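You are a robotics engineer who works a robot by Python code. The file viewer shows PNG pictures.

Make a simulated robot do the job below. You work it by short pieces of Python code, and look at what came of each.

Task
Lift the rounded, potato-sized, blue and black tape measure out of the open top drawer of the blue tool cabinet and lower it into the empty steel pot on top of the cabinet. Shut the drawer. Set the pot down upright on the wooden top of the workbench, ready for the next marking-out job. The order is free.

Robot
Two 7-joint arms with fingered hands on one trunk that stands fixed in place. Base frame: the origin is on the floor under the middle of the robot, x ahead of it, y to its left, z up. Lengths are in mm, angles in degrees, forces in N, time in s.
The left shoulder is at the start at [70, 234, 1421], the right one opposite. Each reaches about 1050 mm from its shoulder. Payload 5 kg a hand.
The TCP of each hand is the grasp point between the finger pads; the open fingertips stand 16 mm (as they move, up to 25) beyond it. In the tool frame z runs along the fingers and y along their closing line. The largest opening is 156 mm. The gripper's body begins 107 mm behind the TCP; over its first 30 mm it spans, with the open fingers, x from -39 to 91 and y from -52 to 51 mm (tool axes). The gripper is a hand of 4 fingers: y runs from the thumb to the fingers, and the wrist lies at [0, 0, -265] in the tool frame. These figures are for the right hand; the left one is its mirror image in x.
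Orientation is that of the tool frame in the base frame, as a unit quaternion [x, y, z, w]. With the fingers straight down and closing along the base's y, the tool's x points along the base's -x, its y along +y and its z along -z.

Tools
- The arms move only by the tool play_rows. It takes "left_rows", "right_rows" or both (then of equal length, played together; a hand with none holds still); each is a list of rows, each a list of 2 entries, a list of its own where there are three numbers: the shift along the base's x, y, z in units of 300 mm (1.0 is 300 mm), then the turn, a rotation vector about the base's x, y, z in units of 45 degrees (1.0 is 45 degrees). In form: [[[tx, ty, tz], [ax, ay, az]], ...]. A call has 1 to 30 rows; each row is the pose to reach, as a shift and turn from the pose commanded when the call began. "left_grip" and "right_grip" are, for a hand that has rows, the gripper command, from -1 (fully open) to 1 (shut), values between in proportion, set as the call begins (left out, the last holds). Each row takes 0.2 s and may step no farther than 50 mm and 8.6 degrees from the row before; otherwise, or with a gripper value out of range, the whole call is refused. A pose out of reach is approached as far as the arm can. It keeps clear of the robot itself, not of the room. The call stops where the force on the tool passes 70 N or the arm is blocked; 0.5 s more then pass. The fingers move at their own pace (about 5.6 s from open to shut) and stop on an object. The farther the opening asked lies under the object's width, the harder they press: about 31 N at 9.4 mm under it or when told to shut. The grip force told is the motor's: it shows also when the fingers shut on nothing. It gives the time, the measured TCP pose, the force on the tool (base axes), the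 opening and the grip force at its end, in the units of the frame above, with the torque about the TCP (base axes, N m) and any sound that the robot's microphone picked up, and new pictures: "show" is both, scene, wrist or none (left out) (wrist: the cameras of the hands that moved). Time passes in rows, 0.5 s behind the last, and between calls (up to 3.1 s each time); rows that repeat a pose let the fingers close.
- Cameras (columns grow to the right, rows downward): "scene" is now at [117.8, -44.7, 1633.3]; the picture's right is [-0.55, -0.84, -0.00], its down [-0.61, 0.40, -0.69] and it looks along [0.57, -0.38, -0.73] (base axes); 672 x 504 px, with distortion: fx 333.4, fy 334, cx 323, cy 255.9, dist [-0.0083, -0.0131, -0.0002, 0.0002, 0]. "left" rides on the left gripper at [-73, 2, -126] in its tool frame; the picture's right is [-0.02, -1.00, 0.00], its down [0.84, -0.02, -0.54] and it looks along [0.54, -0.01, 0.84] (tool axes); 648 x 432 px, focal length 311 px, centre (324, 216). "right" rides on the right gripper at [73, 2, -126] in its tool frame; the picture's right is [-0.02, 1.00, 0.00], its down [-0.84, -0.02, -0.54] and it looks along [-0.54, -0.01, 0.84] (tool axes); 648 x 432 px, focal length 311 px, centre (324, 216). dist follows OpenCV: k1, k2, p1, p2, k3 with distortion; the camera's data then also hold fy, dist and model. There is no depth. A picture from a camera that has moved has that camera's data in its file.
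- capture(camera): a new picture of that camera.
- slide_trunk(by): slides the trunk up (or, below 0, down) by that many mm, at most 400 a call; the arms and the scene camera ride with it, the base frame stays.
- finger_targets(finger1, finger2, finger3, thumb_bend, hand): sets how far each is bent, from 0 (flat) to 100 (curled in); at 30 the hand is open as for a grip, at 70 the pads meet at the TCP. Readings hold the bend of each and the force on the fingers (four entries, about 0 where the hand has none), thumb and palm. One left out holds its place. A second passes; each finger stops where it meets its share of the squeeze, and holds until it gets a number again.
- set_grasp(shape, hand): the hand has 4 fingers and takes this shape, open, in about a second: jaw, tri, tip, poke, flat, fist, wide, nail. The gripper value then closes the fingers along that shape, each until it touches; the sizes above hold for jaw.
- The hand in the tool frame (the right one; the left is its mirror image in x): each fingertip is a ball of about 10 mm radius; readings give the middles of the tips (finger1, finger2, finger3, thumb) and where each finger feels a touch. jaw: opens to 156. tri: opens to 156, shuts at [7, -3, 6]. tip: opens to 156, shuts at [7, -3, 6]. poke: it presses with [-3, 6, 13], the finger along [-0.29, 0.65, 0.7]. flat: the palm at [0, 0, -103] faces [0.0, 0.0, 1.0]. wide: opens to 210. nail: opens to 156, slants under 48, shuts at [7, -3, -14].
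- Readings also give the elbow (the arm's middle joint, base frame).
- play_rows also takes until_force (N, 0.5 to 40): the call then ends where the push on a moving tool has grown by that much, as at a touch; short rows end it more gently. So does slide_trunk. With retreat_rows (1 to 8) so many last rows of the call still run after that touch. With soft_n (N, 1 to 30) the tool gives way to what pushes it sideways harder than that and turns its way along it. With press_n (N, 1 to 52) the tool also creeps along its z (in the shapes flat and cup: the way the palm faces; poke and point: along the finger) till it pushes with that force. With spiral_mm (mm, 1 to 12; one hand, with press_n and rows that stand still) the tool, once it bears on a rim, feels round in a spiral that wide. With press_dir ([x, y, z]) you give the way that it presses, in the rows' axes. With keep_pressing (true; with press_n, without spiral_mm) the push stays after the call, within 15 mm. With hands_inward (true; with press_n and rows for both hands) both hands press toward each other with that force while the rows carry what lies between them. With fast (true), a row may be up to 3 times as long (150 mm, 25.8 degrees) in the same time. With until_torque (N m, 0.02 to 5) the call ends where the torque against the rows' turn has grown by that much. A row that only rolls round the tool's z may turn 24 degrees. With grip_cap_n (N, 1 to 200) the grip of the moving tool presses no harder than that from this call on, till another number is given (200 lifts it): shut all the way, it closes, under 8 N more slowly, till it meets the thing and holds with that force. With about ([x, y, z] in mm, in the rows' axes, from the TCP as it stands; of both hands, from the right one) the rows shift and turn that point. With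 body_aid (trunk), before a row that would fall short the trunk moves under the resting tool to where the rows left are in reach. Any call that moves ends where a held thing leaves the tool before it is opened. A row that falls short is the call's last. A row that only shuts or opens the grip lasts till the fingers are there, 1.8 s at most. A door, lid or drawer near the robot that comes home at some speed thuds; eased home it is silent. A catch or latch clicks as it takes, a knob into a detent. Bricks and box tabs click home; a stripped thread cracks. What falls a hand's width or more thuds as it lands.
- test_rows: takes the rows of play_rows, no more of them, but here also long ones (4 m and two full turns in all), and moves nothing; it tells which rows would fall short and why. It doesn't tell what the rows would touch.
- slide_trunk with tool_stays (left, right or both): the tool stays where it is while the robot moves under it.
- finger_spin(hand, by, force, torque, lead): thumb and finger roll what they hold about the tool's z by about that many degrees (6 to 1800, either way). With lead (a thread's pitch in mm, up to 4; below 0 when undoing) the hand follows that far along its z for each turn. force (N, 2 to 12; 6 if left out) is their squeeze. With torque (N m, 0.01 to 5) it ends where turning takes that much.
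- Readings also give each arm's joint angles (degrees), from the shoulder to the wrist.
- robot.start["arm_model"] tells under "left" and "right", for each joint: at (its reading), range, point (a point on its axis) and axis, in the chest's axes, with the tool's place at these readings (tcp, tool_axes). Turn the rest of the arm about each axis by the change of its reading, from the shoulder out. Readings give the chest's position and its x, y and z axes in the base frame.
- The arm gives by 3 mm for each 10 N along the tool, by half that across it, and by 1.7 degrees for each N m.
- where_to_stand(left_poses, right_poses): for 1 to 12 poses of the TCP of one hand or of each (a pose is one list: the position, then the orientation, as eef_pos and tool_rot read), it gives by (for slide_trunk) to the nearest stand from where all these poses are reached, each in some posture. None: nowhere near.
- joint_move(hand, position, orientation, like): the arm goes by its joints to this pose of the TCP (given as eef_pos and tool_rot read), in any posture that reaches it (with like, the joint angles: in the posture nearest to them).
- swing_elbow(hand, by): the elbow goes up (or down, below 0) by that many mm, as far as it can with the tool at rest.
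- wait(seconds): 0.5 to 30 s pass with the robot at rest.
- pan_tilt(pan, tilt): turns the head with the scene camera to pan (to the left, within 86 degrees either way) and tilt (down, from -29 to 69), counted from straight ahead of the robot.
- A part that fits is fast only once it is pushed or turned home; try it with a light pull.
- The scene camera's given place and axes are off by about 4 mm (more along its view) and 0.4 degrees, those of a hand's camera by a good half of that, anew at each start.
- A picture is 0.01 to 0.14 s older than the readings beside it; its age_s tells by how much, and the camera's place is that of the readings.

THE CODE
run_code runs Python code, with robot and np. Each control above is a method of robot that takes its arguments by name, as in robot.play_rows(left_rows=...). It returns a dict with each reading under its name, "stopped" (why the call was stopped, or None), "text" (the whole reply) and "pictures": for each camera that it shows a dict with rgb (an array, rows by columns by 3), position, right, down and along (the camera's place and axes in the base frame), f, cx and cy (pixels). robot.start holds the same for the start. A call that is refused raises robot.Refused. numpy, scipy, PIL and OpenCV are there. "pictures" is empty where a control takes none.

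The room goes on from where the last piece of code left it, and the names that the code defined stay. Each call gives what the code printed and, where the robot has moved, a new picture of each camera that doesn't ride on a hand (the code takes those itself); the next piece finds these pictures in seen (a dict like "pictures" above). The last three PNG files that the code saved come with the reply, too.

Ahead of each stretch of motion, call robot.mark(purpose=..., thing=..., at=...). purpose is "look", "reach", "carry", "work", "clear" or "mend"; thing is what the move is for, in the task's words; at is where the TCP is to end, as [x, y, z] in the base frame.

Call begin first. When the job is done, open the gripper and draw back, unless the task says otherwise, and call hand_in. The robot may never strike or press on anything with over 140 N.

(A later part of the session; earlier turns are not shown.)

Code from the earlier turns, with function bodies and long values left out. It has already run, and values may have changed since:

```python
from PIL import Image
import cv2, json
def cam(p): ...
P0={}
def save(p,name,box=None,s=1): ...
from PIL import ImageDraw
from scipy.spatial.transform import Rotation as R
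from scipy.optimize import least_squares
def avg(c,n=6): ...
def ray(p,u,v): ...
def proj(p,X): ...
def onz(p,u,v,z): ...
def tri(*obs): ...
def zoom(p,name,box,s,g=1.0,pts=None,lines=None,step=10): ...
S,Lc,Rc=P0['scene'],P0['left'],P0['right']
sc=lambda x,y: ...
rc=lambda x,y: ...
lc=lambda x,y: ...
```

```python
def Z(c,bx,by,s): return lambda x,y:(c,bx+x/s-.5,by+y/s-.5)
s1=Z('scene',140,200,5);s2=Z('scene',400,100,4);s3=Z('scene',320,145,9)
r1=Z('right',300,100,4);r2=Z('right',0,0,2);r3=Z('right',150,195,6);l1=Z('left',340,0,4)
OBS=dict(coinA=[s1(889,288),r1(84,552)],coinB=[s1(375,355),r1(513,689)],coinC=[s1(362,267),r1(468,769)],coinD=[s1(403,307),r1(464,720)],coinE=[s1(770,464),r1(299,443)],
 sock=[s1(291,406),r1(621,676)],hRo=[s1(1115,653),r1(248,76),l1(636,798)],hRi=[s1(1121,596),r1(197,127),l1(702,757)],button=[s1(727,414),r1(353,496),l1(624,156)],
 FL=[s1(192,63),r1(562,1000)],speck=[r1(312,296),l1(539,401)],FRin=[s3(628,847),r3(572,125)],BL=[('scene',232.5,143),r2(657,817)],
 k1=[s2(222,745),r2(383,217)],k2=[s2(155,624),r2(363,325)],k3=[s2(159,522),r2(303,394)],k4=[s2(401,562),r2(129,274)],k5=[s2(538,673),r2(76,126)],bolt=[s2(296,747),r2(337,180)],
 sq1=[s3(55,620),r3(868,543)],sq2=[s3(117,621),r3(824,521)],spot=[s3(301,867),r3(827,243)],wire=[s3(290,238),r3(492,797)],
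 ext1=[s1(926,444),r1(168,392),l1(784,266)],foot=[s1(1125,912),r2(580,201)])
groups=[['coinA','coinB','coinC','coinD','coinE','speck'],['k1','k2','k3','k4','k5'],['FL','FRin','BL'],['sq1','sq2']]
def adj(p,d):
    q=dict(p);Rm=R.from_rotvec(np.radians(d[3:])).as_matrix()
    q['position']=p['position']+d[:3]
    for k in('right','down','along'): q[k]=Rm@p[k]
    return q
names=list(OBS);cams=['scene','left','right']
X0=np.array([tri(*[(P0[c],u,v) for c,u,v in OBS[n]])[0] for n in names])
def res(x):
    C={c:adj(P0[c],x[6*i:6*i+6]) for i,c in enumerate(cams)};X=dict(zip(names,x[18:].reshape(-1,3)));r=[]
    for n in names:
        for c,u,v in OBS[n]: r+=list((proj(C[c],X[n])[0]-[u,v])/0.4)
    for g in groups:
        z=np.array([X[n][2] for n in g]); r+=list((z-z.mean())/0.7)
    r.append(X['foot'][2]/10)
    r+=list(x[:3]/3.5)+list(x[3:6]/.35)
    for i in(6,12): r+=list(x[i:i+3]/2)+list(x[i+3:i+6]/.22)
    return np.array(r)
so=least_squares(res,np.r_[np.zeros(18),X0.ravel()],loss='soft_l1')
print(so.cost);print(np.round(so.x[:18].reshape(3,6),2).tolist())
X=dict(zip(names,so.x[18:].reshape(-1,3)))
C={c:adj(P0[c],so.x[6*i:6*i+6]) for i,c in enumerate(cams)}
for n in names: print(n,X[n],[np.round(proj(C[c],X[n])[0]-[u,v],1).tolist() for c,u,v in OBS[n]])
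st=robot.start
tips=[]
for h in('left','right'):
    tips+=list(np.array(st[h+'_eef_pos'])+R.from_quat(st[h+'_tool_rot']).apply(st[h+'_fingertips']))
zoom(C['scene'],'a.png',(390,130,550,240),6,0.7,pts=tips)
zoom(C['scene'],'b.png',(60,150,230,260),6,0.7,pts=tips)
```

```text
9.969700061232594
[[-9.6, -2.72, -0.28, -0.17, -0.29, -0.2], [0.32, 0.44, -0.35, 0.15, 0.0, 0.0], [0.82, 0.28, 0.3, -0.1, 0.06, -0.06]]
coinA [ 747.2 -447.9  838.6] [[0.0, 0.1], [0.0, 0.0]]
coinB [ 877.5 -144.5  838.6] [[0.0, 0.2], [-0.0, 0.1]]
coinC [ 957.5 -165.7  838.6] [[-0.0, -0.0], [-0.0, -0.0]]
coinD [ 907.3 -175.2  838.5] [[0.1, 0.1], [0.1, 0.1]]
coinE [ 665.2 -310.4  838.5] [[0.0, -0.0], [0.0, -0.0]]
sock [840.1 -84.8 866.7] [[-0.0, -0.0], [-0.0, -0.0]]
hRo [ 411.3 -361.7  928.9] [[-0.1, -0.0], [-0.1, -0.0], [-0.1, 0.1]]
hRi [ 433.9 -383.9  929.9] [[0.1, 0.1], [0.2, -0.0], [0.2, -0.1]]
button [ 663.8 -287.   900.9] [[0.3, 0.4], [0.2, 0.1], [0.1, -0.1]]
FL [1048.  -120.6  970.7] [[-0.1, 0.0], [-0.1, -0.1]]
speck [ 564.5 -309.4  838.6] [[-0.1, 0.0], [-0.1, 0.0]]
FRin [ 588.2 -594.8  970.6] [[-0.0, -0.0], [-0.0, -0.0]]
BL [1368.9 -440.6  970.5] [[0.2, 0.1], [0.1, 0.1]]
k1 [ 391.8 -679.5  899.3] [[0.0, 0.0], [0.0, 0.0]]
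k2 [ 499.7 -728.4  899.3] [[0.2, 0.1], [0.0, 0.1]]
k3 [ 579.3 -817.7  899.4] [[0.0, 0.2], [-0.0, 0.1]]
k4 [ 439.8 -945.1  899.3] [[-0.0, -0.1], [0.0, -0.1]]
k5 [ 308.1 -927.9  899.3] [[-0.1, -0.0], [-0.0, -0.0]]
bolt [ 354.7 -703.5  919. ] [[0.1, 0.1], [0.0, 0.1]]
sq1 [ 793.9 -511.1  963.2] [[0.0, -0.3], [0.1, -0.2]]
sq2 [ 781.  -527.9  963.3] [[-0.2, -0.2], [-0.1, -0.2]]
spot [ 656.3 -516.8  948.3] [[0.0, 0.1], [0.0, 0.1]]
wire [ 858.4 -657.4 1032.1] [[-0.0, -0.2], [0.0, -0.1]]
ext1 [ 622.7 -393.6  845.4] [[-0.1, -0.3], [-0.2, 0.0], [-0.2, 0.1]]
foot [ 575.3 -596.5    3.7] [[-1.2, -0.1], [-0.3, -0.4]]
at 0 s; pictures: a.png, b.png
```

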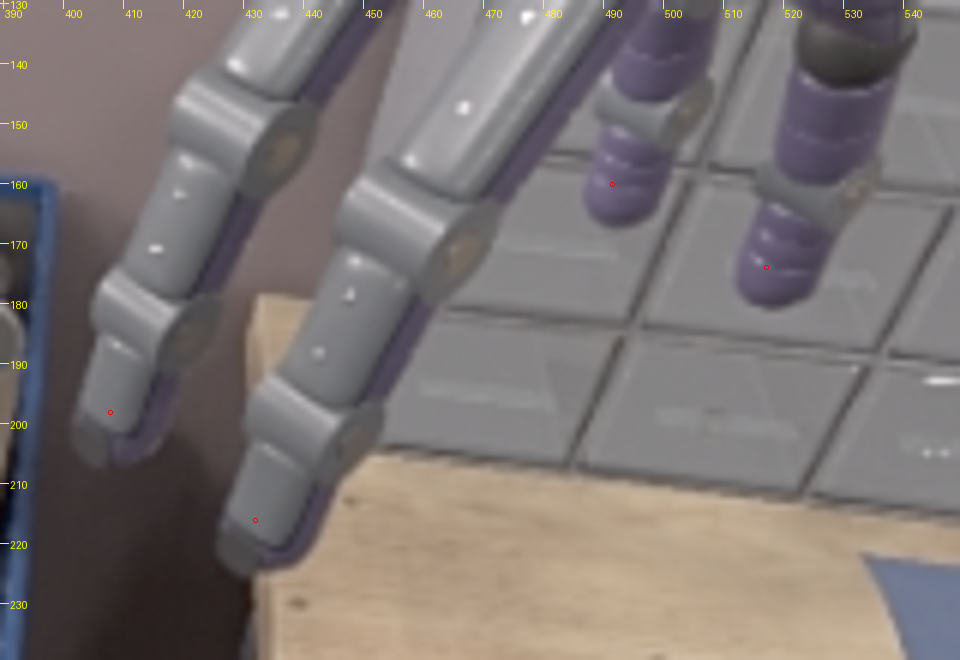

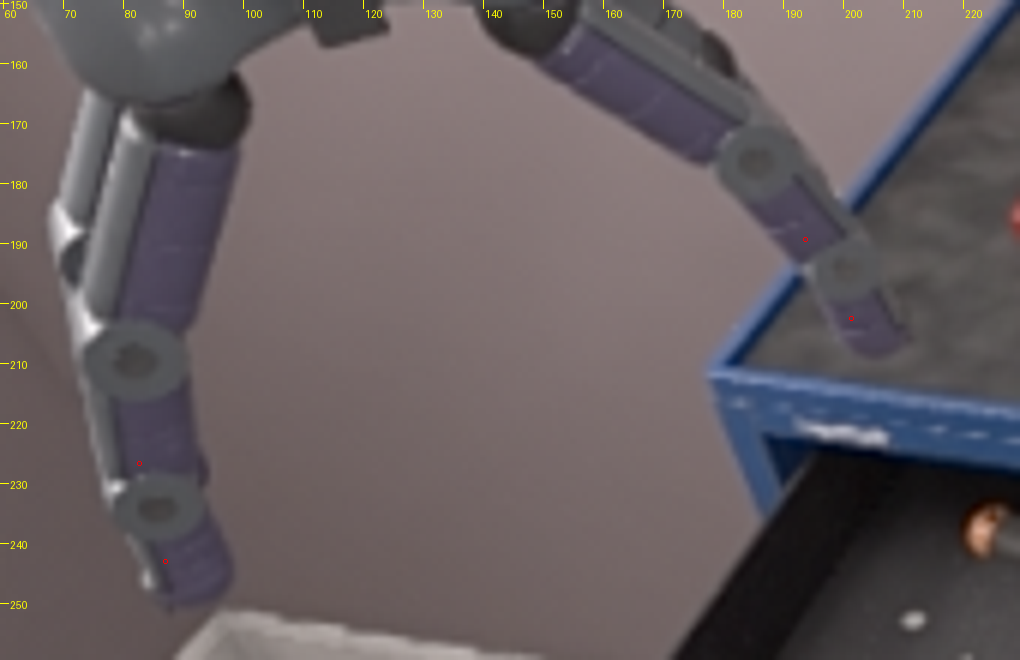

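```python
S,Lc,Rc=C['scene'],C['left'],C['right']
rimS=[s3(*q) for q in [(363,362),(385,405),(440,440),(520,456),(600,444),(650,410),(664,375),(640,330),(580,295),(505,280),(430,290),(380,322)]]
rimR=[r3(*q) for q in [(301,585),(315,635),(365,678),(470,704),(545,690),(592,650),(601,610),(575,557),(510,513),(425,495),(360,508),(315,545)]]
def fitrim(obs,x0):
    f=lambda x:[np.linalg.norm(onz(p,u,v,x[2])[:2]-x[:2])-x[3] for p,u,v in obs]
    s=least_squares(f,x0);return s.x,np.round(s.fun,1)
pot,e=fitrim([(C[c],u,v) for c,u,v in rimS+rimR],[730,-640,1060,50]);print(pot,e)
def circ(c,z,r): 
    t=np.linspace(0,2*np.pi,41);return np.c_[c[0]+r*np.cos(t),c[1]+r*np.sin(t),np.full(41,z)]
zoom(Rc,'a.png',(150,195,300,365),6,0.6,lines=[circ(pot,pot[2],pot[3]),circ(pot,962,pot[3]+1)])
lt=Z('left',430,0,11);rt=Z('right',360,190,14);stt=Z('scene',250,262,14)
T=lambda *o:tri(*[(C[c],u,v) for c,u,v in o])
print('label',T(stt(415,462),rt(545,342)))
for n,q,z in [('a',(168,335),870),('b',(300,115),870),('c',(660,555),880),('d',(800,320),880),('discN1',(245,385),880),('discN2',(600,555),880),('discF1',(405,118),880),('discF2',(760,275),880),('topN',(430,435),907),('topF',(570,180),907),('clip',(610,157),890),('clip',(740,226),890)]:
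    _,u,v=lt(*q);print(n,onz(Lc,u,v,z))
def ortho(p,z,xr,yr,s,name,g=.7):
    xs=np.arange(xr[1],xr[0],-1/s);ys=np.arange(yr[1],yr[0],-1/s)
    XX,YY=np.meshgrid(xs,ys,indexing='ij');uv=proj(p,np.c_[XX.ravel(),YY.ravel(),np.full(XX.size,z)]).reshape(*XX.shape,2).astype(np.float32)
    a=(np.clip(np.asarray(p['rgb'],float)/255,0,1)**g*255).astype(np.uint8)
    im=Image.fromarray(cv2.remap(a,uv[...,0],uv[...,1],cv2.INTER_CUBIC));d=ImageDraw.Draw(im)
    stp=50 if s<3 else 10
    for x in range(-(-xr[0]//stp)*stp,xr[1],stp):
        d.text((2,(xr[1]-x)*s-5),str(x),fill='yellow')
        for y in range(-(-yr[0]//stp)*stp,yr[1],stp):
            a_,b_=(yr[1]-y)*s,(xr[1]-x)*s;d.ellipse([a_-1,b_-1,a_+1,b_+1],fill='yellow');d.text((a_-10,2),str(y),fill='yellow')
    im.save(name)
ortho(Lc,875,(560,720),(-380,-160),5,'b.png')
ortho(S,899,(150,750),(-1200,-550),1.5,'c.png',1)
```

```text
[ 711.  -633.8 1069.7   49. ] [-0.8 -0.3  0.9  1.5  0.9  0.1  0.5 -0.1 -0.4  0.1 -0.5 -1.7 -0.7  1.4
  1.9  0.6  0.1  0.1  0.3 -0.1 -0.5 -0.3 -1.  -1.8]
label (array([ 652.5, -259.4,  878.3]), [0.3, 0.3])
a [ 671.7 -220.5  870. ]
b [ 697.5 -232.3  870. ]
c [ 647.2 -292.6  880. ]
d [ 675.8 -302.7  880. ]
discN1 [ 666.4 -229.2  880. ]
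discN2 [ 647.  -284.2  880. ]
discF1 [ 697.3 -242.8  880. ]
discF2 [ 680.9 -295.6  880. ]
topN [ 662.4 -245.3  907. ]
topF [ 690.8 -255.3  907. ]
clip [ 693.6 -266.9  890. ]
clip [ 686.4 -286.4  890. ]
at 0 s; pictures: a.png, b.png, c.png
```

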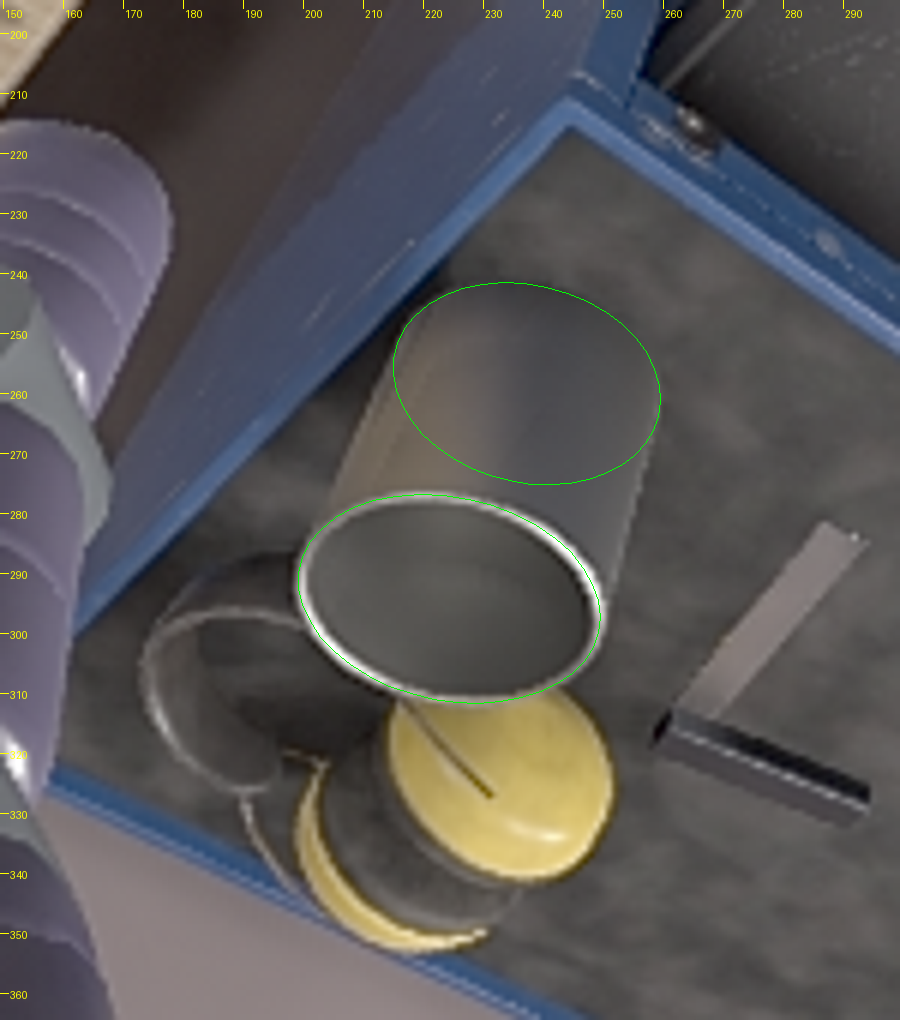

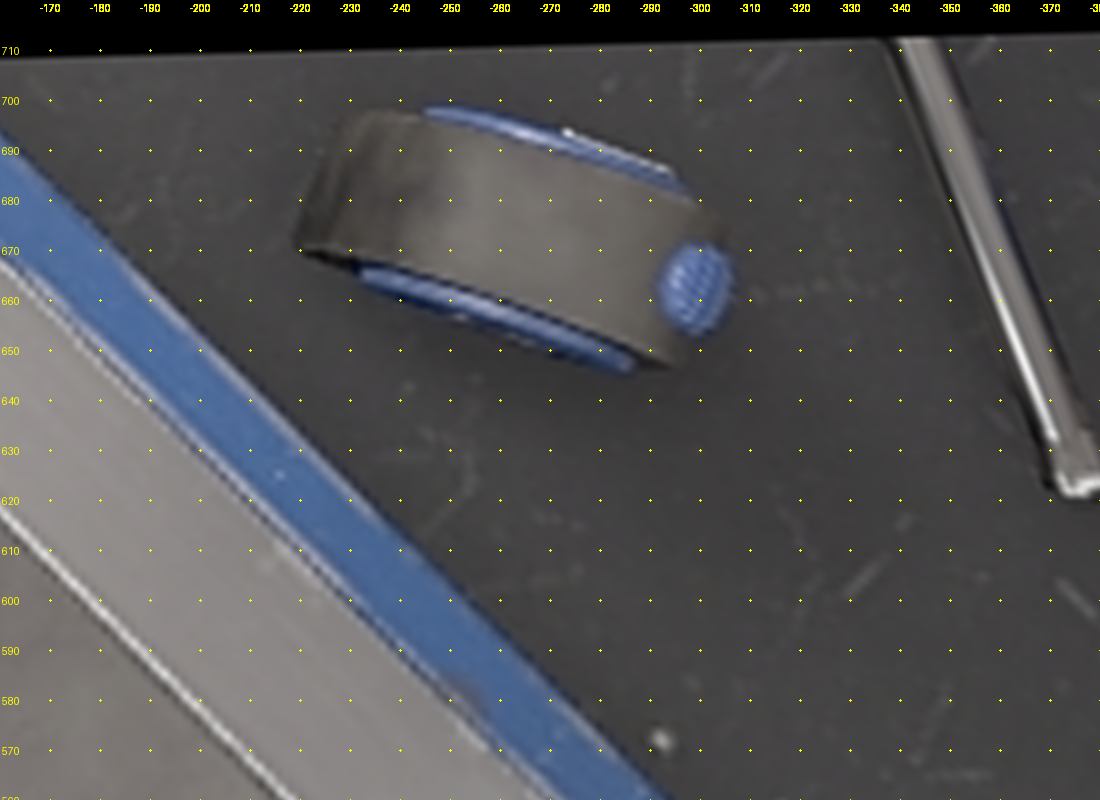

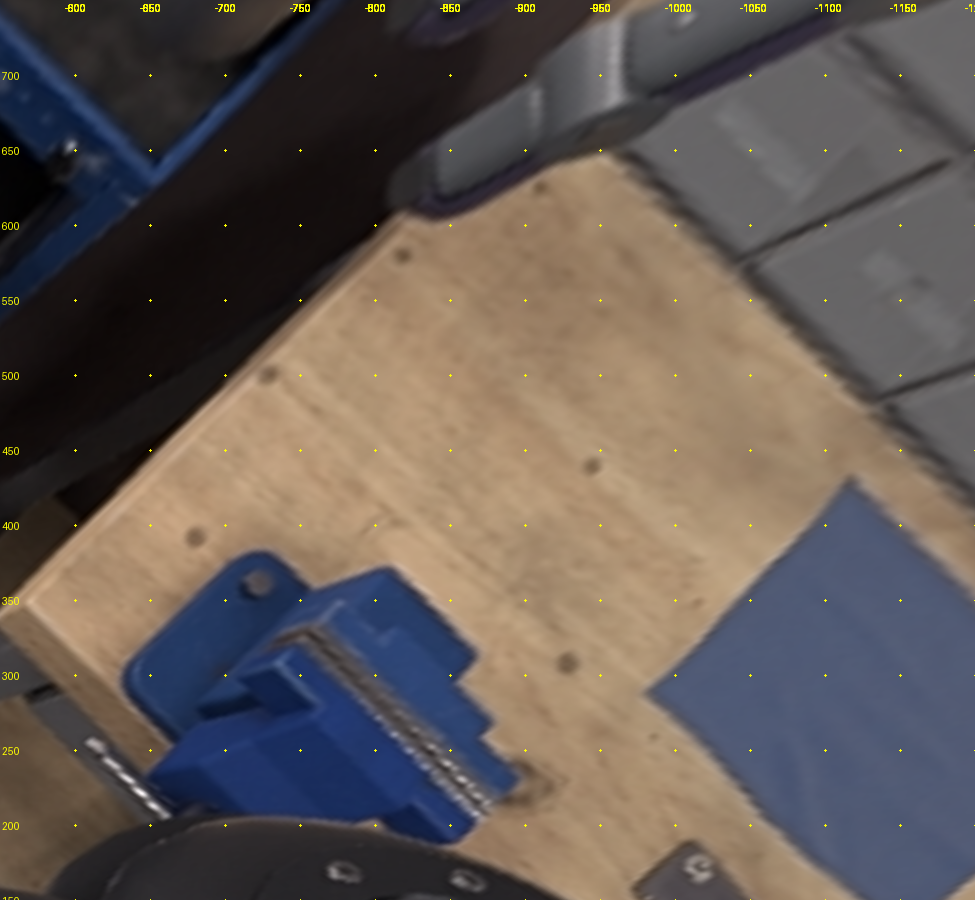

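```python
def Rdown(yaw_y,tilt_y=0,tilt_x=0):
    # fingers down, tool y at this yaw; then tilts about the tool's own y and x
    return R.from_euler('z',yaw_y-90,degrees=True)*R.from_quat([0,1,0,0])*R.from_euler('y',tilt_y,degrees=True)*R.from_euler('x',tilt_x,degrees=True)
def pose(p,r): return [float(v) for v in p]+[float(v) for v in r.as_quat()]
for yaw in(160.5,-19.5):
    print(yaw,robot.where_to_stand(right_poses=[pose([672,-263,895],Rdown(yaw))])['text'])
for yaw in(130,-50,60):
    print(yaw,robot.where_to_stand(right_poses=[pose([711,-634,1160],Rdown(yaw)),pose([711,-634,1020],Rdown(yaw))])['text'])
print(robot.where_to_stand(right_poses=[pose([470,-850,970],Rdown(100)),pose([470,-850,1070],Rdown(100))])['text'])
Rr=R.from_quat(st['right_tool_rot']);pr=np.array(st['right_eef_pos'])
s4=Z('scene',390,130,6)
for n,o in dict(dip=(s4(345,437),r2(1122,288)),pip=(s4(460,258),r2(1220,393))).items():
    Xp,e=T(*o);print(n,Rr.inv().apply(Xp-pr),e)
for n,q in dict(mcp=(S,496,118)).items():
    o,d=ray(*q);t=(pr[0]-22-o[0])/d[0];print(n,Rr.inv().apply(o+t*d-pr))
zoom(S,'a.png',(390,0,620,240),4,0.7,step=20)
```

```text
160.5 by: -100.0
-19.5 by: -100.0
130 by: None
-50 by: None
60 by: None
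by: -100.0
dip [ 32.   81.9 -19.8] [0.4, 0.4]
pip [ 33.9  68.9 -57.7] [1.6, 1.6]
mcp [  22.1   25.6 -102.6]
at 0 s; pictures: scene, a.png
```

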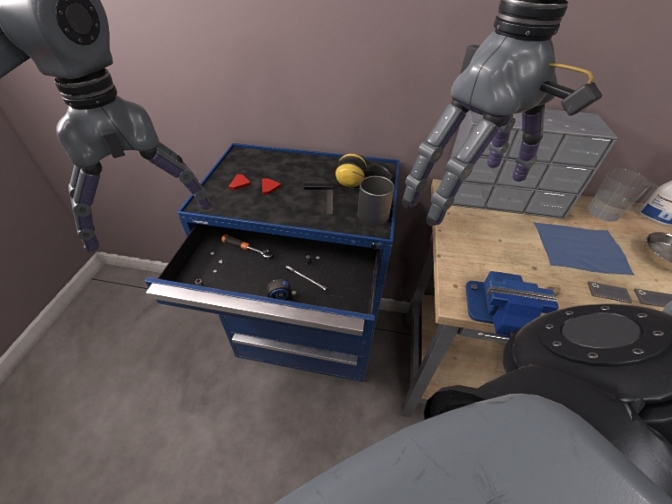

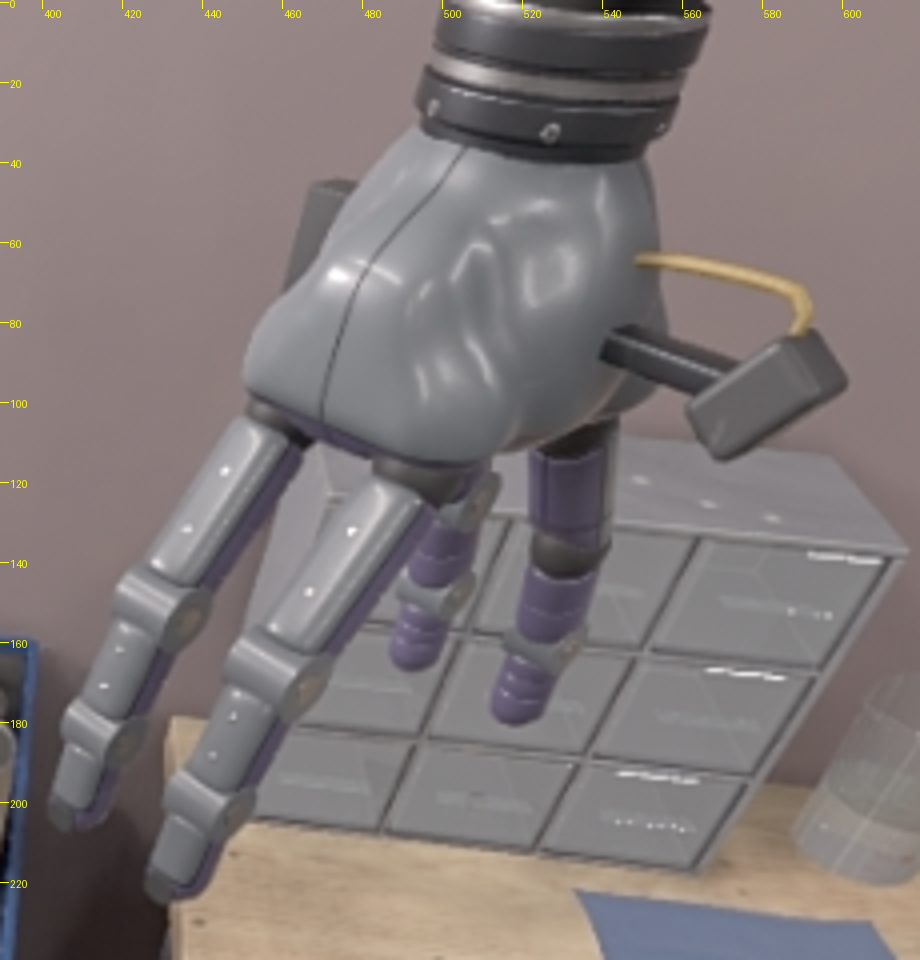

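```python
def lean(r,deg,az):  # lean fingers toward azimuth az
    a=np.radians(az);return R.from_rotvec(np.radians(deg)*np.array([np.sin(a),-np.cos(a),0]))*r
print(lean(Rdown(90),10,0).apply([0,0,100]))
for yaw in(236,56,160):
  for t in(3,6,9,12,16):
    r=lean(Rdown(yaw),t,-32)
    print(yaw,t,[robot.where_to_stand(right_poses=[pose([711,-634,z],r) for z in zs])['text'] for zs in([1150],[1030],[1150,1030])])
```

```text
[ 17.4   0.  -98.5]
236 3 ['by: 0.0', 'by: -100.0', 'by: -100.0']
236 6 ['by: 0.0', 'by: -100.0', 'by: 0.0']
236 9 ['by: 0.0', 'by: -100.0', 'by: 0.0']
236 12 ['by: 0.0', 'by: -100.0', 'by: 0.0']
236 16 ['by: 0.0', 'by: -100.0', 'by: 0.0']
56 3 ['by: 0.0', 'by: -100.0', 'by: -100.0']
56 6 ['by: 0.0', 'by: -100.0', 'by: 0.0']
56 9 ['by: 0.0', 'by: -100.0', 'by: 0.0']
56 12 ['by: 0.0', 'by: -100.0', 'by: 0.0']
56 16 ['by: 0.0', 'by: -100.0', 'by: 0.0']
160 3 ['by: 0.0', 'by: -100.0', 'by: -100.0']
160 6 ['by: 0.0', 'by: -100.0', 'by: 0.0']
160 9 ['by: 0.0', 'by: -100.0', 'by: 0.0']
160 12 ['by: 0.0', 'by: -100.0', 'by: 0.0']
160 16 ['by: 0.0', 'by: -100.0', 'by: 0.0']
at 0 s; pictures: scene
```

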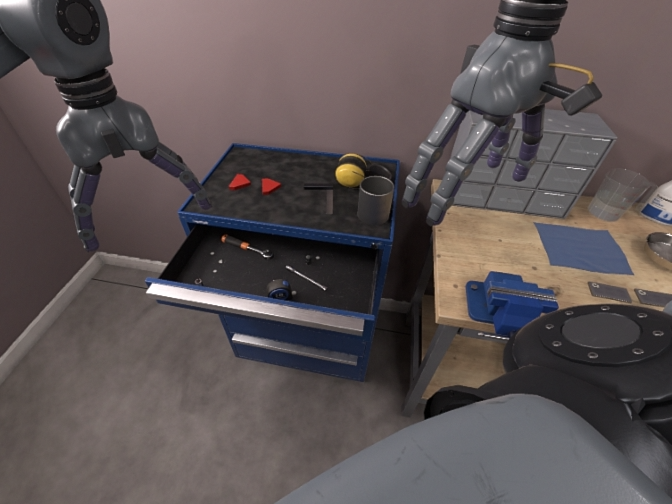

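```python
robot.mark(purpose="reach",thing="tape measure",at=[672,-263,905])
r=robot.set_grasp(shape='tip',hand='right');print(r['text'])
last=r
dS,dL,dR=so.x[:6],so.x[6:12],so.x[12:18]
R0R=R.from_quat(st['right_tool_rot'])
def snap(c,n=4):
    rr=robot.capture(camera=c);p=avg(c,n)
    if c=='scene': return adj(p,dS)
    d=dR if c=='right' else dL
    Q=R.from_quat(rr[c+'_tool_rot'] if c+'_tool_rot' in rr else last[c+'_tool_rot'])*R0R.inv()
    return adj(p,np.r_[Q.apply(d[:3]),Q.apply(d[3:])])
S1=snap('scene');R1=snap('right')
zoom(S1,'a.png',(390,0,620,240),4,0.7,step=20);zoom(R1,'b.png',(0,0,648,432),2,0.7,step=50)
```

```text
time_s: 0.9
left_eef_pos: [615.9, -38.1, 1298.5]
left_tool_rot: [0.001, 1.0, 0.0, 0.0]
left_force: [0.4, 0.1, 0.9]
left_torque: [0.0, -0.03, 0.02]
left_grip_width: 155.9
left_finger_force: 0.0
left_shape: jaw
left_bend: [30.0, 30.0, 30.0, 30.0]
left_finger forces: [0.0, 0.0, 0.0, 0.0, 0.0, 0.0]
left_fingertips: [[-21.6, 88.2, 5.6], [22.1, 87.5, 5.9], [21.3, -87.6, 6.1], [-22.4, -89.0, 5.8]]
left_joint angles: [97.1, 19.4, -81.1, 73.7, -86.7, 102.6, -34.8]
left_elbow: [410.0, 320.1, 1467.3]
right_eef_pos: [322.9, -424.5, 1374.4]
right_tool_rot: [0.001, 1.0, 0.0, 0.0]
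right_force: [0.7, 0.0, -1.0]
right_torque: [-0.03, 0.0, -0.01]
right_grip_width: 155.8
right_finger_force: 0.0
right_shape: tip
right_bend: [30.0, 30.0, 30.0, 30.0]
right_finger forces: [0.0, 0.1, 0.0, 0.1, 0.0, 0.1]
right_fingertips: [[21.9, 87.3, 6.0], [-21.8, 86.7, 6.0], [-22.6, -87.2, 6.2], [22.1, -86.9, 6.4]]
right_joint angles: [51.8, 132.8, -34.4, 123.9, -55.3, 95.2, 95.2]
right_elbow: [-91.0, -500.6, 1581.7]
trunk travel left (down, up): [-807.0, 133.0]
chest position: [-0.1, 0.4, 1421.2]
chest axes: [[1.0, 0.0, -0.0001], [0.0, 1.0, 0.0002], [0.0001, -0.0002, 1.0]]
head pan, tilt: [-33.3, 46.6]
at 1 s; pictures: scene, a.png, b.png
```

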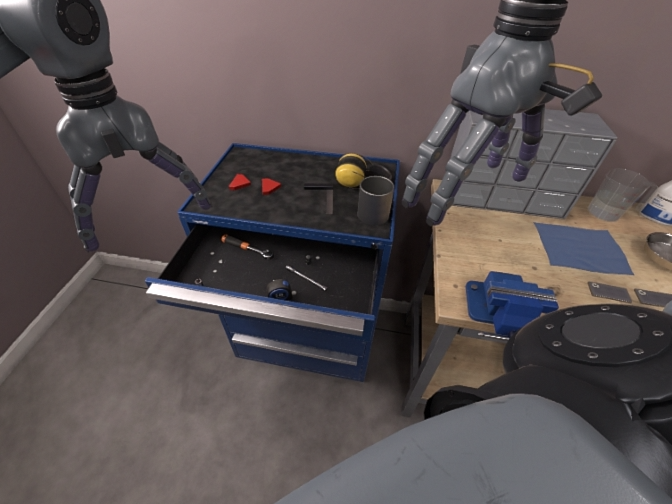

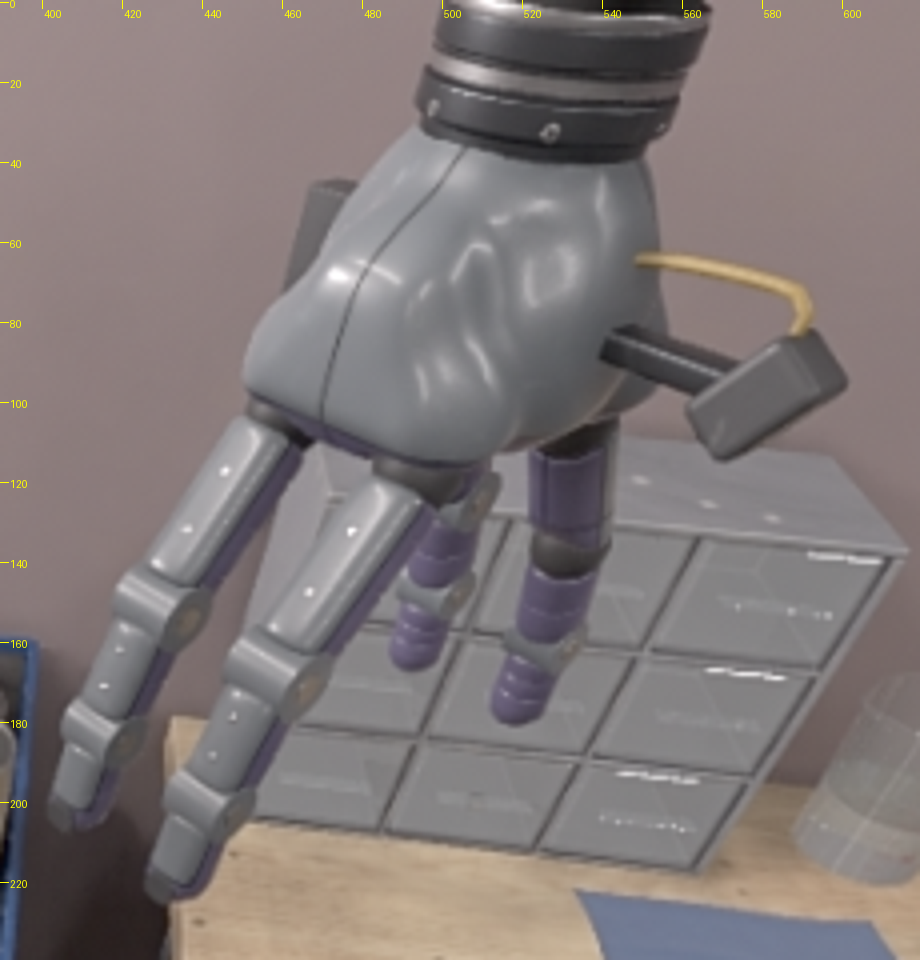

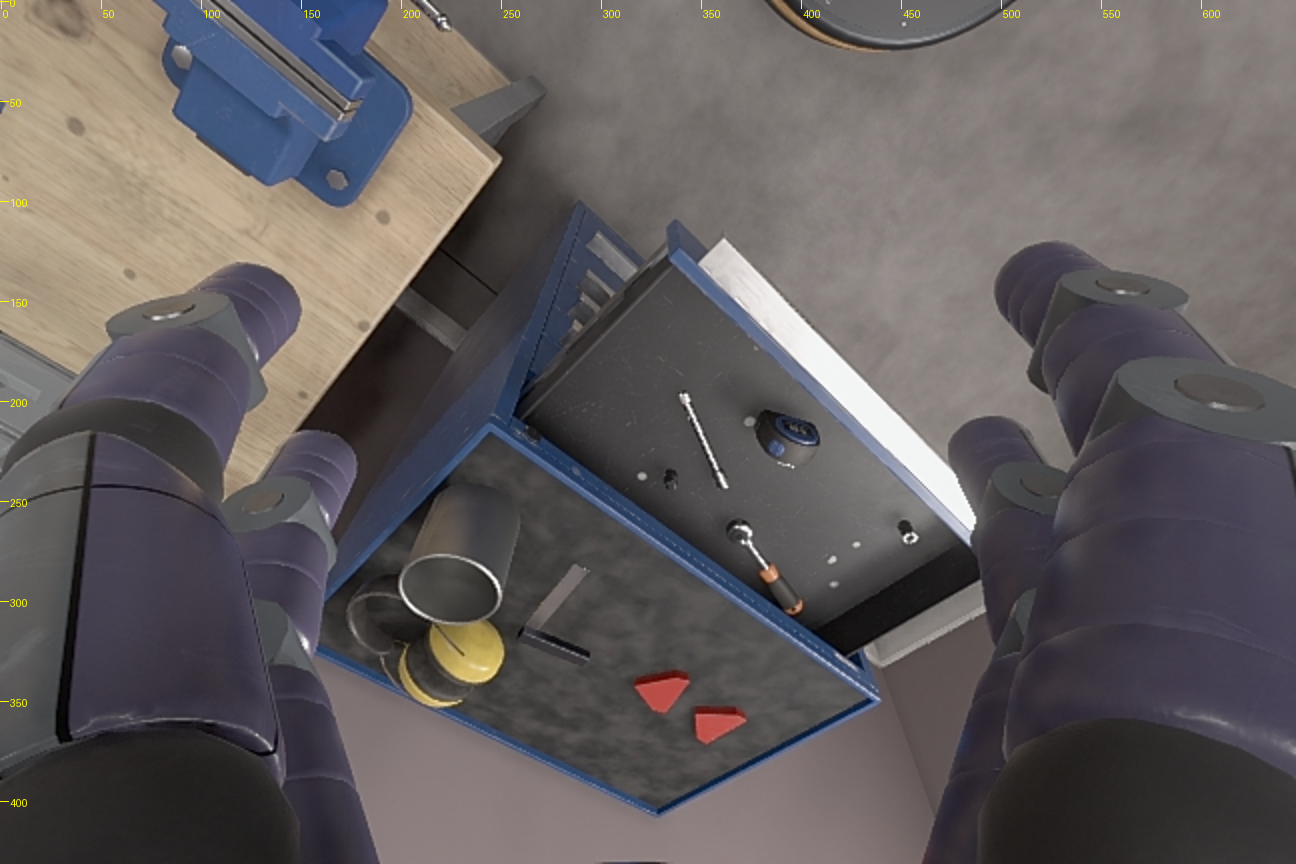

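```python
def brief(r,h='right'):
    global last; last=r
    print('t',r['time_s'],'stopped',r['stopped'])
    for k in r:
        if k.startswith(h+'_') or not(k.startswith('left_') or k.startswith('right_') or k in('text','pictures','stopped','time_s','chest axes','head pan, tilt','trunk travel left (down, up)')): print(' ',k,r[k])
def cur(h): return np.array(last[h+'_eef_pos'],float),R.from_quat(last[h+'_tool_rot'])
from scipy.interpolate import PchipInterpolator
def mkrows(h,wps,step=35,astep=6,start=None,ease=True,nmin=2):
    p0,r0=start or cur(h)
    K=[np.zeros(6)]
    for p,r in wps: K.append(np.r_[np.array(p,float)-p0,np.degrees((r*r0.inv()).as_rotvec()) if r is not None else K[-1][3:]])
    K=np.array(K);d=np.diff(K,axis=0)
    s=np.r_[0,np.cumsum(np.maximum(np.maximum(np.linalg.norm(d[:,:3],axis=1)/step,np.linalg.norm(d[:,3:],axis=1)/astep),1e-3))]
    f=PchipInterpolator(s,K);n=max(nmin,int(np.ceil(s[-1]*(1.15 if ease else 1))))
    while True:
        t=np.arange(1,n+1)/n
        if ease: t=0.5*t+0.5*(3*t**2-2*t**3)
        Q=f(t*s[-1]);dd=np.diff(np.vstack([np.zeros(6),Q]),axis=0)
        if np.linalg.norm(dd[:,:3],axis=1).max()<49 and np.linalg.norm(dd[:,3:],axis=1).max()<8.4: break
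        n+=1
    return [[list(map(float,q[:3]/300)),list(map(float,q[3:]/45))] for q in Q]
grip=lambda w:float(1-2*w/156)
r=robot.slide_trunk(by=-130);brief(r)
rows=mkrows('right',[([660,-275,1040],Rdown(160.5))])
print(len(rows),robot.test_rows(right_rows=rows)['text'])
```

```text
t 3.0 stopped None
  right_eef_pos [323.1, -425.4, 1243.5]
  right_tool_rot [0.001, 1.0, 0.0, 0.0]
  right_force [0.2, 0.6, 1.1]
  right_torque [0.0, -0.02, 0.02]
  right_grip_width 155.8
  right_finger_force 0.0
  right_shape tip
  right_bend [30.0, 30.0, 30.0, 30.0]
  right_finger forces [0.0, 0.0, 0.0, 0.0, 0.1, 0.0]
  right_fingertips [[21.9, 87.3, 6.0], [-21.8, 86.7, 6.0], [-22.6, -87.2, 6.2], [22.1, -86.9, 6.4]]
  right_joint angles [52.0, 132.7, -34.7, 124.0, -55.4, 95.1, 95.2]
  right_elbow [-88.6, -504.1, 1451.5]
  chest position [-1.2, 0.4, 1292.7]
14 every row is in reach
right fingertips at the last pose, as now bent (base frame): [[571.0, -267.0, 1035.0], [586.0, -225.0, 1035.0], [750.0, -283.0, 1035.0], [735.0, -324.0, 1035.0]]
at 3 s; pictures: scene
```

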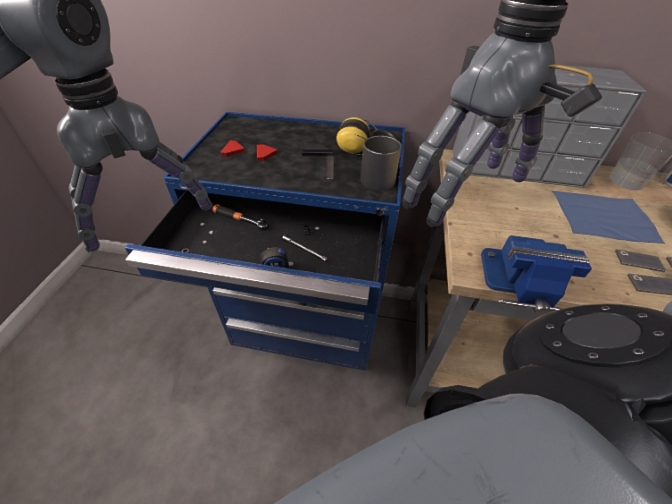

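```python
S2=snap('scene');R2=snap('right');L2=snap('left')
rows=mkrows('right',[([666,-272,1020],Rdown(160.5))],step=30)
r=robot.play_rows(right_rows=rows,right_grip=grip(64));brief(r)
S3=snap('scene');R3=snap('right');L3=snap('left')
zoom(S3,'a.png',(190,40,390,300),4,0.7,step=20);zoom(R3,'b.png',(0,0,648,432),2,0.7,step=50);zoom(L3,'c.png',(0,0,648,432),2,0.7,step=50)
```

```text
t 7.7 stopped None
  right_eef_pos [667.4, -272.6, 1021.5]
  right_tool_rot [-0.578, 0.816, 0.002, 0.001]
  right_force [-0.6, 0.3, 0.8]
  right_torque [-0.01, -0.02, -0.01]
  right_grip_width 63.8
  right_finger_force 0.0
  right_shape tip
  right_bend [54.0, 54.0, 54.0, 53.0]
  right_finger forces [0.0, 0.0, 0.0, 0.0, 0.0, 0.0]
  right_fingertips [[22.6, 41.2, 6.3], [-22.2, 41.4, 6.0], [-22.3, -40.4, 5.8], [22.1, -42.1, 5.8]]
  right_joint angles [-52.1, 140.6, 30.7, 82.3, -53.9, 65.6, 38.9]
  right_elbow [310.7, -446.9, 1442.4]
  right joints allow a turn about the tool's z of [130.0, -210.0]
  chest position [0.4, -0.6, 1292.0]
at 8 s; pictures: scene, a.png, b.png, c.png
```

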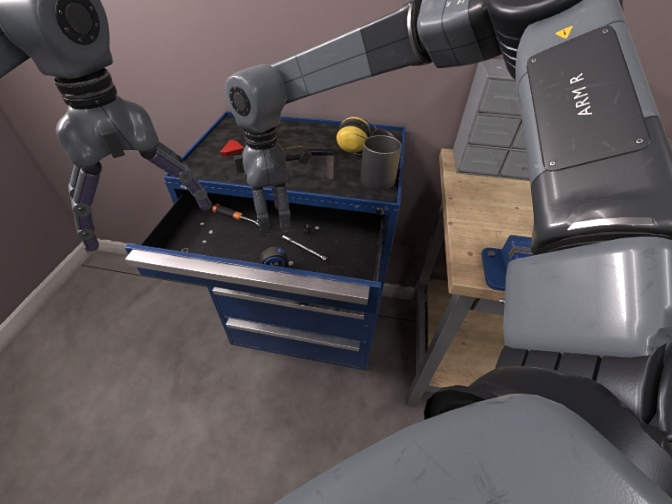

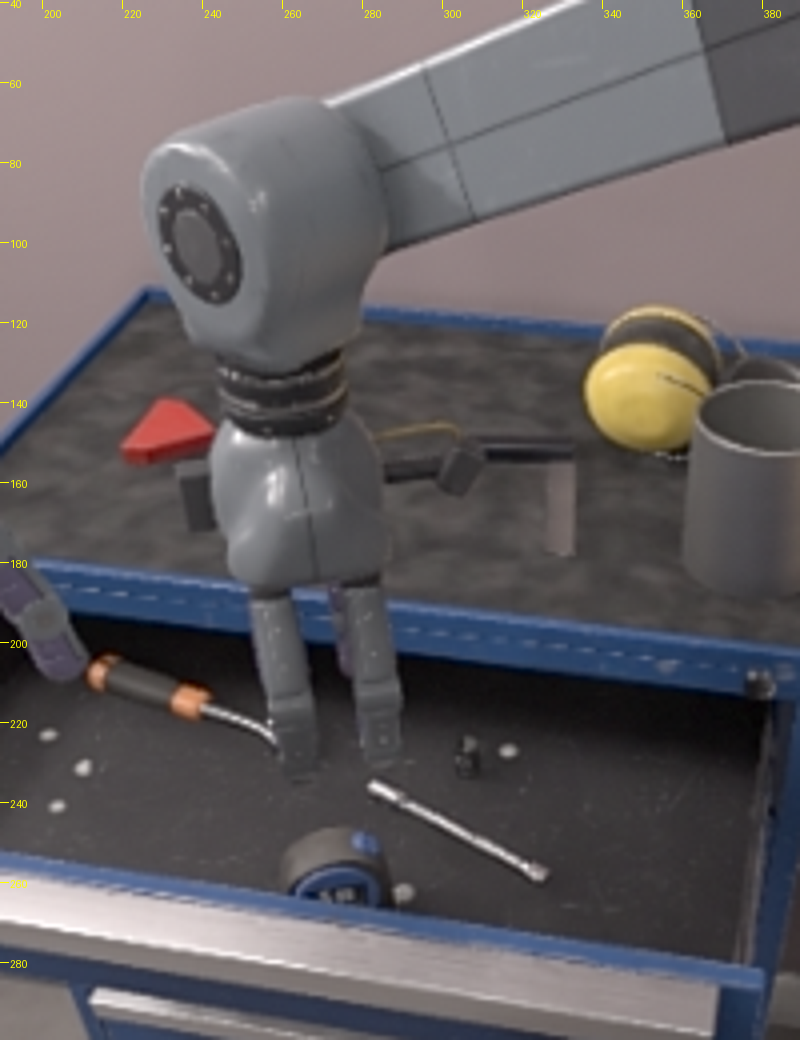

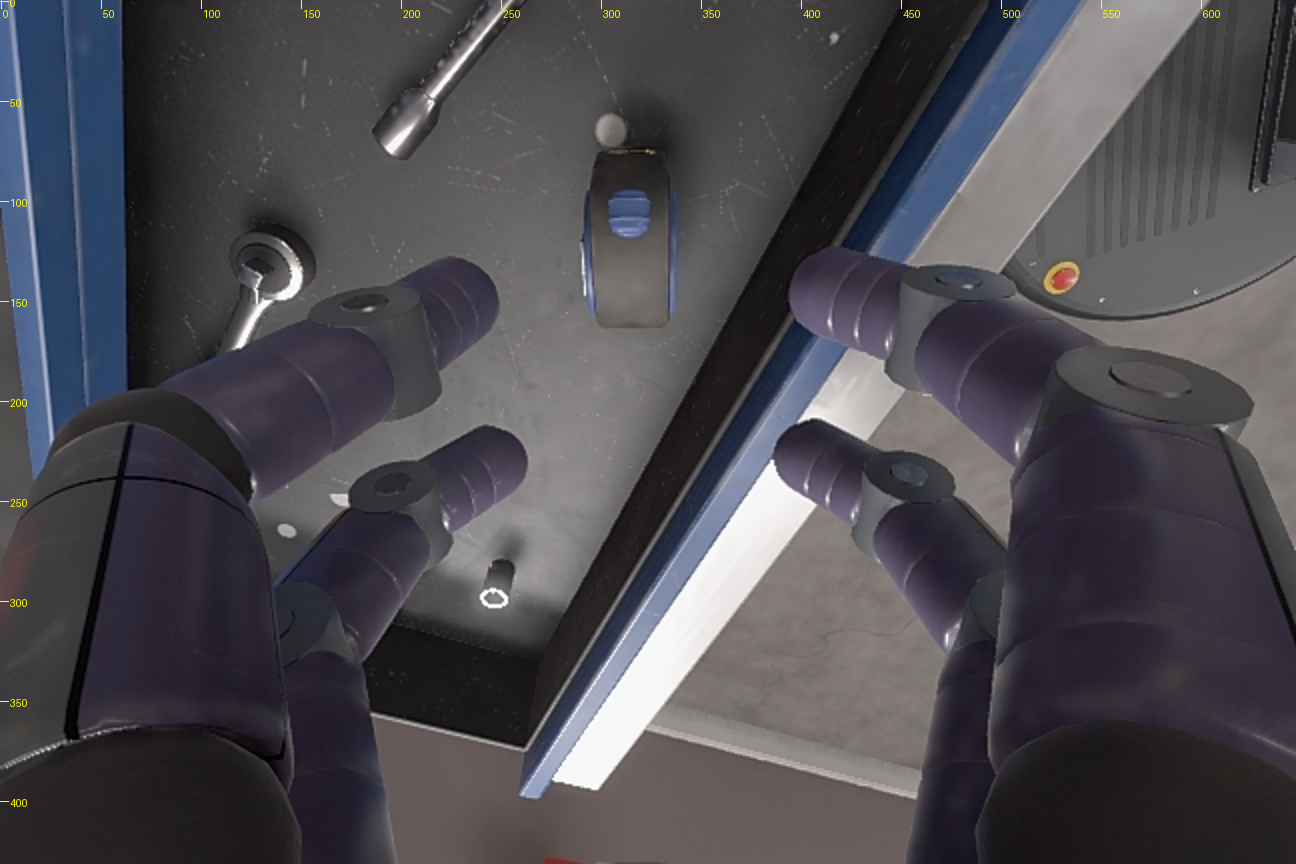

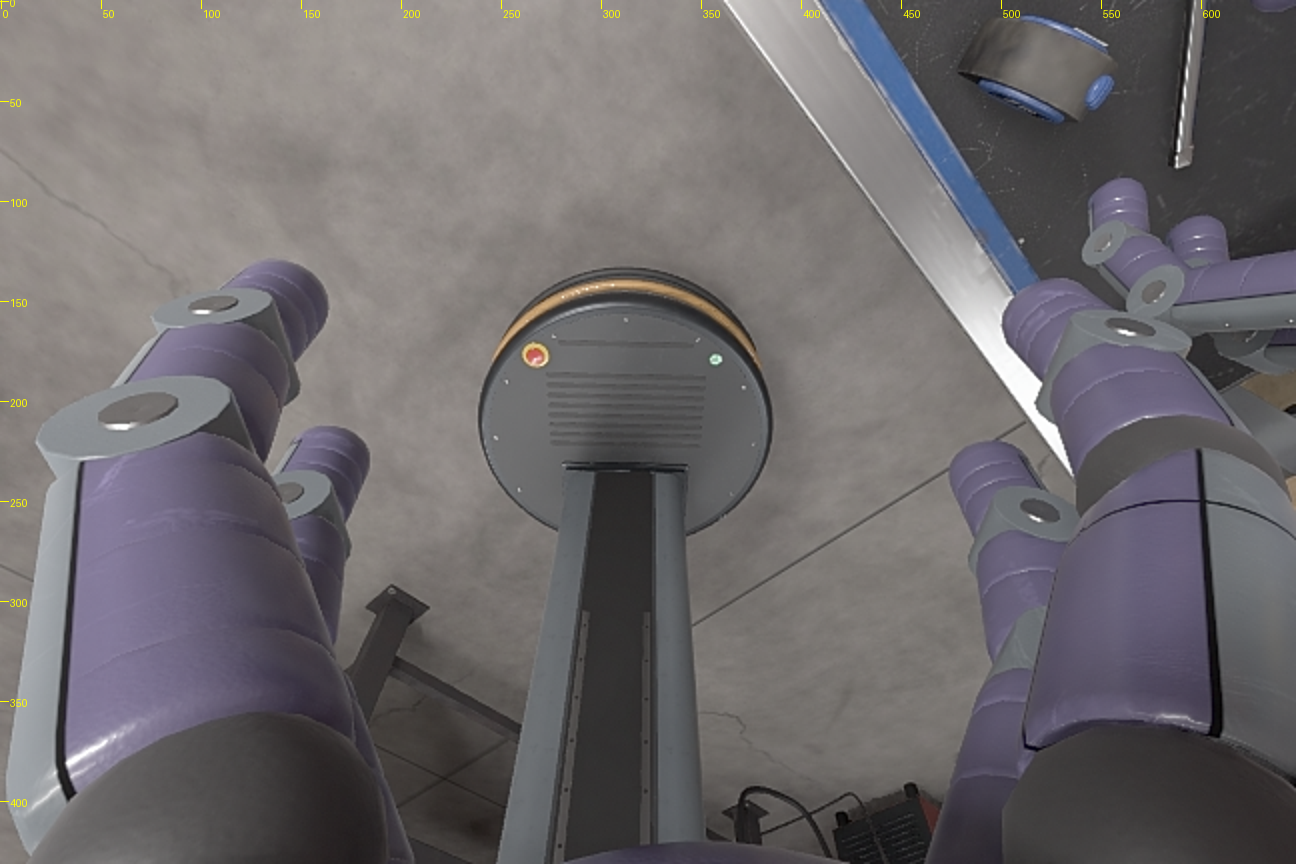

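```python
p3,Q3=cur('right')
def tool_on_x(p,u,v,x,pp,QQ):
    o,d=ray(p,u,v);o=QQ.inv().apply(o-pp);d=QQ.inv().apply(d);return o+d*(x-o[0])/d[0]
for n,q,x in [('f1tip',(828,288),22.6),('f1dip',(960,278),32),('f1pip',(1151,378),33.9),('thdip',(364,302),32),('thball',(150,470),22),('thtip',(458,298),22),('f3dip',(393,483),-12),('f3pip',(268,622),-10.5),('f2dip',(908,473),-12)]:
    print(n,tool_on_x(R3,q[0]/2-.5,q[1]/2-.5,x,p3,Q3))
for n,q,x in [('open f1dip',(1122,288),32),('f1pip',(1220,393),33.9),('thdip',(168,312),32),('f3dip',(263,501),-12)]:
    print(n,tool_on_x(Rc,q[0]/2-.5,q[1]/2-.5,x,pr,Rr))
print('coinE',onz(R3,305,64.5,838.5),X['coinE'],'speck',onz(R3,416.5,18.5,838.5),X['speck'])
print('button',tri((R3,314,106),(L3,549,45.5),(Lc,495.5,38.5)))
zoom(R3,'a.png',(270,50,360,180),8,0.6)
zoom(L3,'b.png',(465,0,575,80),9,0.6)
zoom(R2,'c.png',(360,200,460,300),9,0.6)
```

```text
f1tip [22.6 42.3  8.4]
f1dip [ 32.   60.  -13.6]
f1pip [ 33.9  65.2 -56.7]
thdip [ 32.  -48.5 -18.8]
thball [ 22.  -66.9 -55.6]
thtip [ 22.  -40.8   9.2]
f3dip [-12.  -55.7 -14.6]
f3pip [-10.5 -62.5 -54.7]
f2dip [-12.   59.1 -14.4]
open f1dip [ 32.   81.2 -20.9]
f1pip [ 33.9  66.7 -61. ]
thdip [ 32.  -85.7 -22.3]
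f3dip [-12.  -85.8 -20.6]
coinE [ 669.6 -309.5  838.5] [ 665.2 -310.4  838.5] speck [ 568.9 -308.5  838.5] [ 564.5 -309.4  838.6]
button (array([ 665.8, -286.2,  901.5]), [2.5, 0.9, 2.1])
at 8 s; pictures: a.png, b.png, c.png
```

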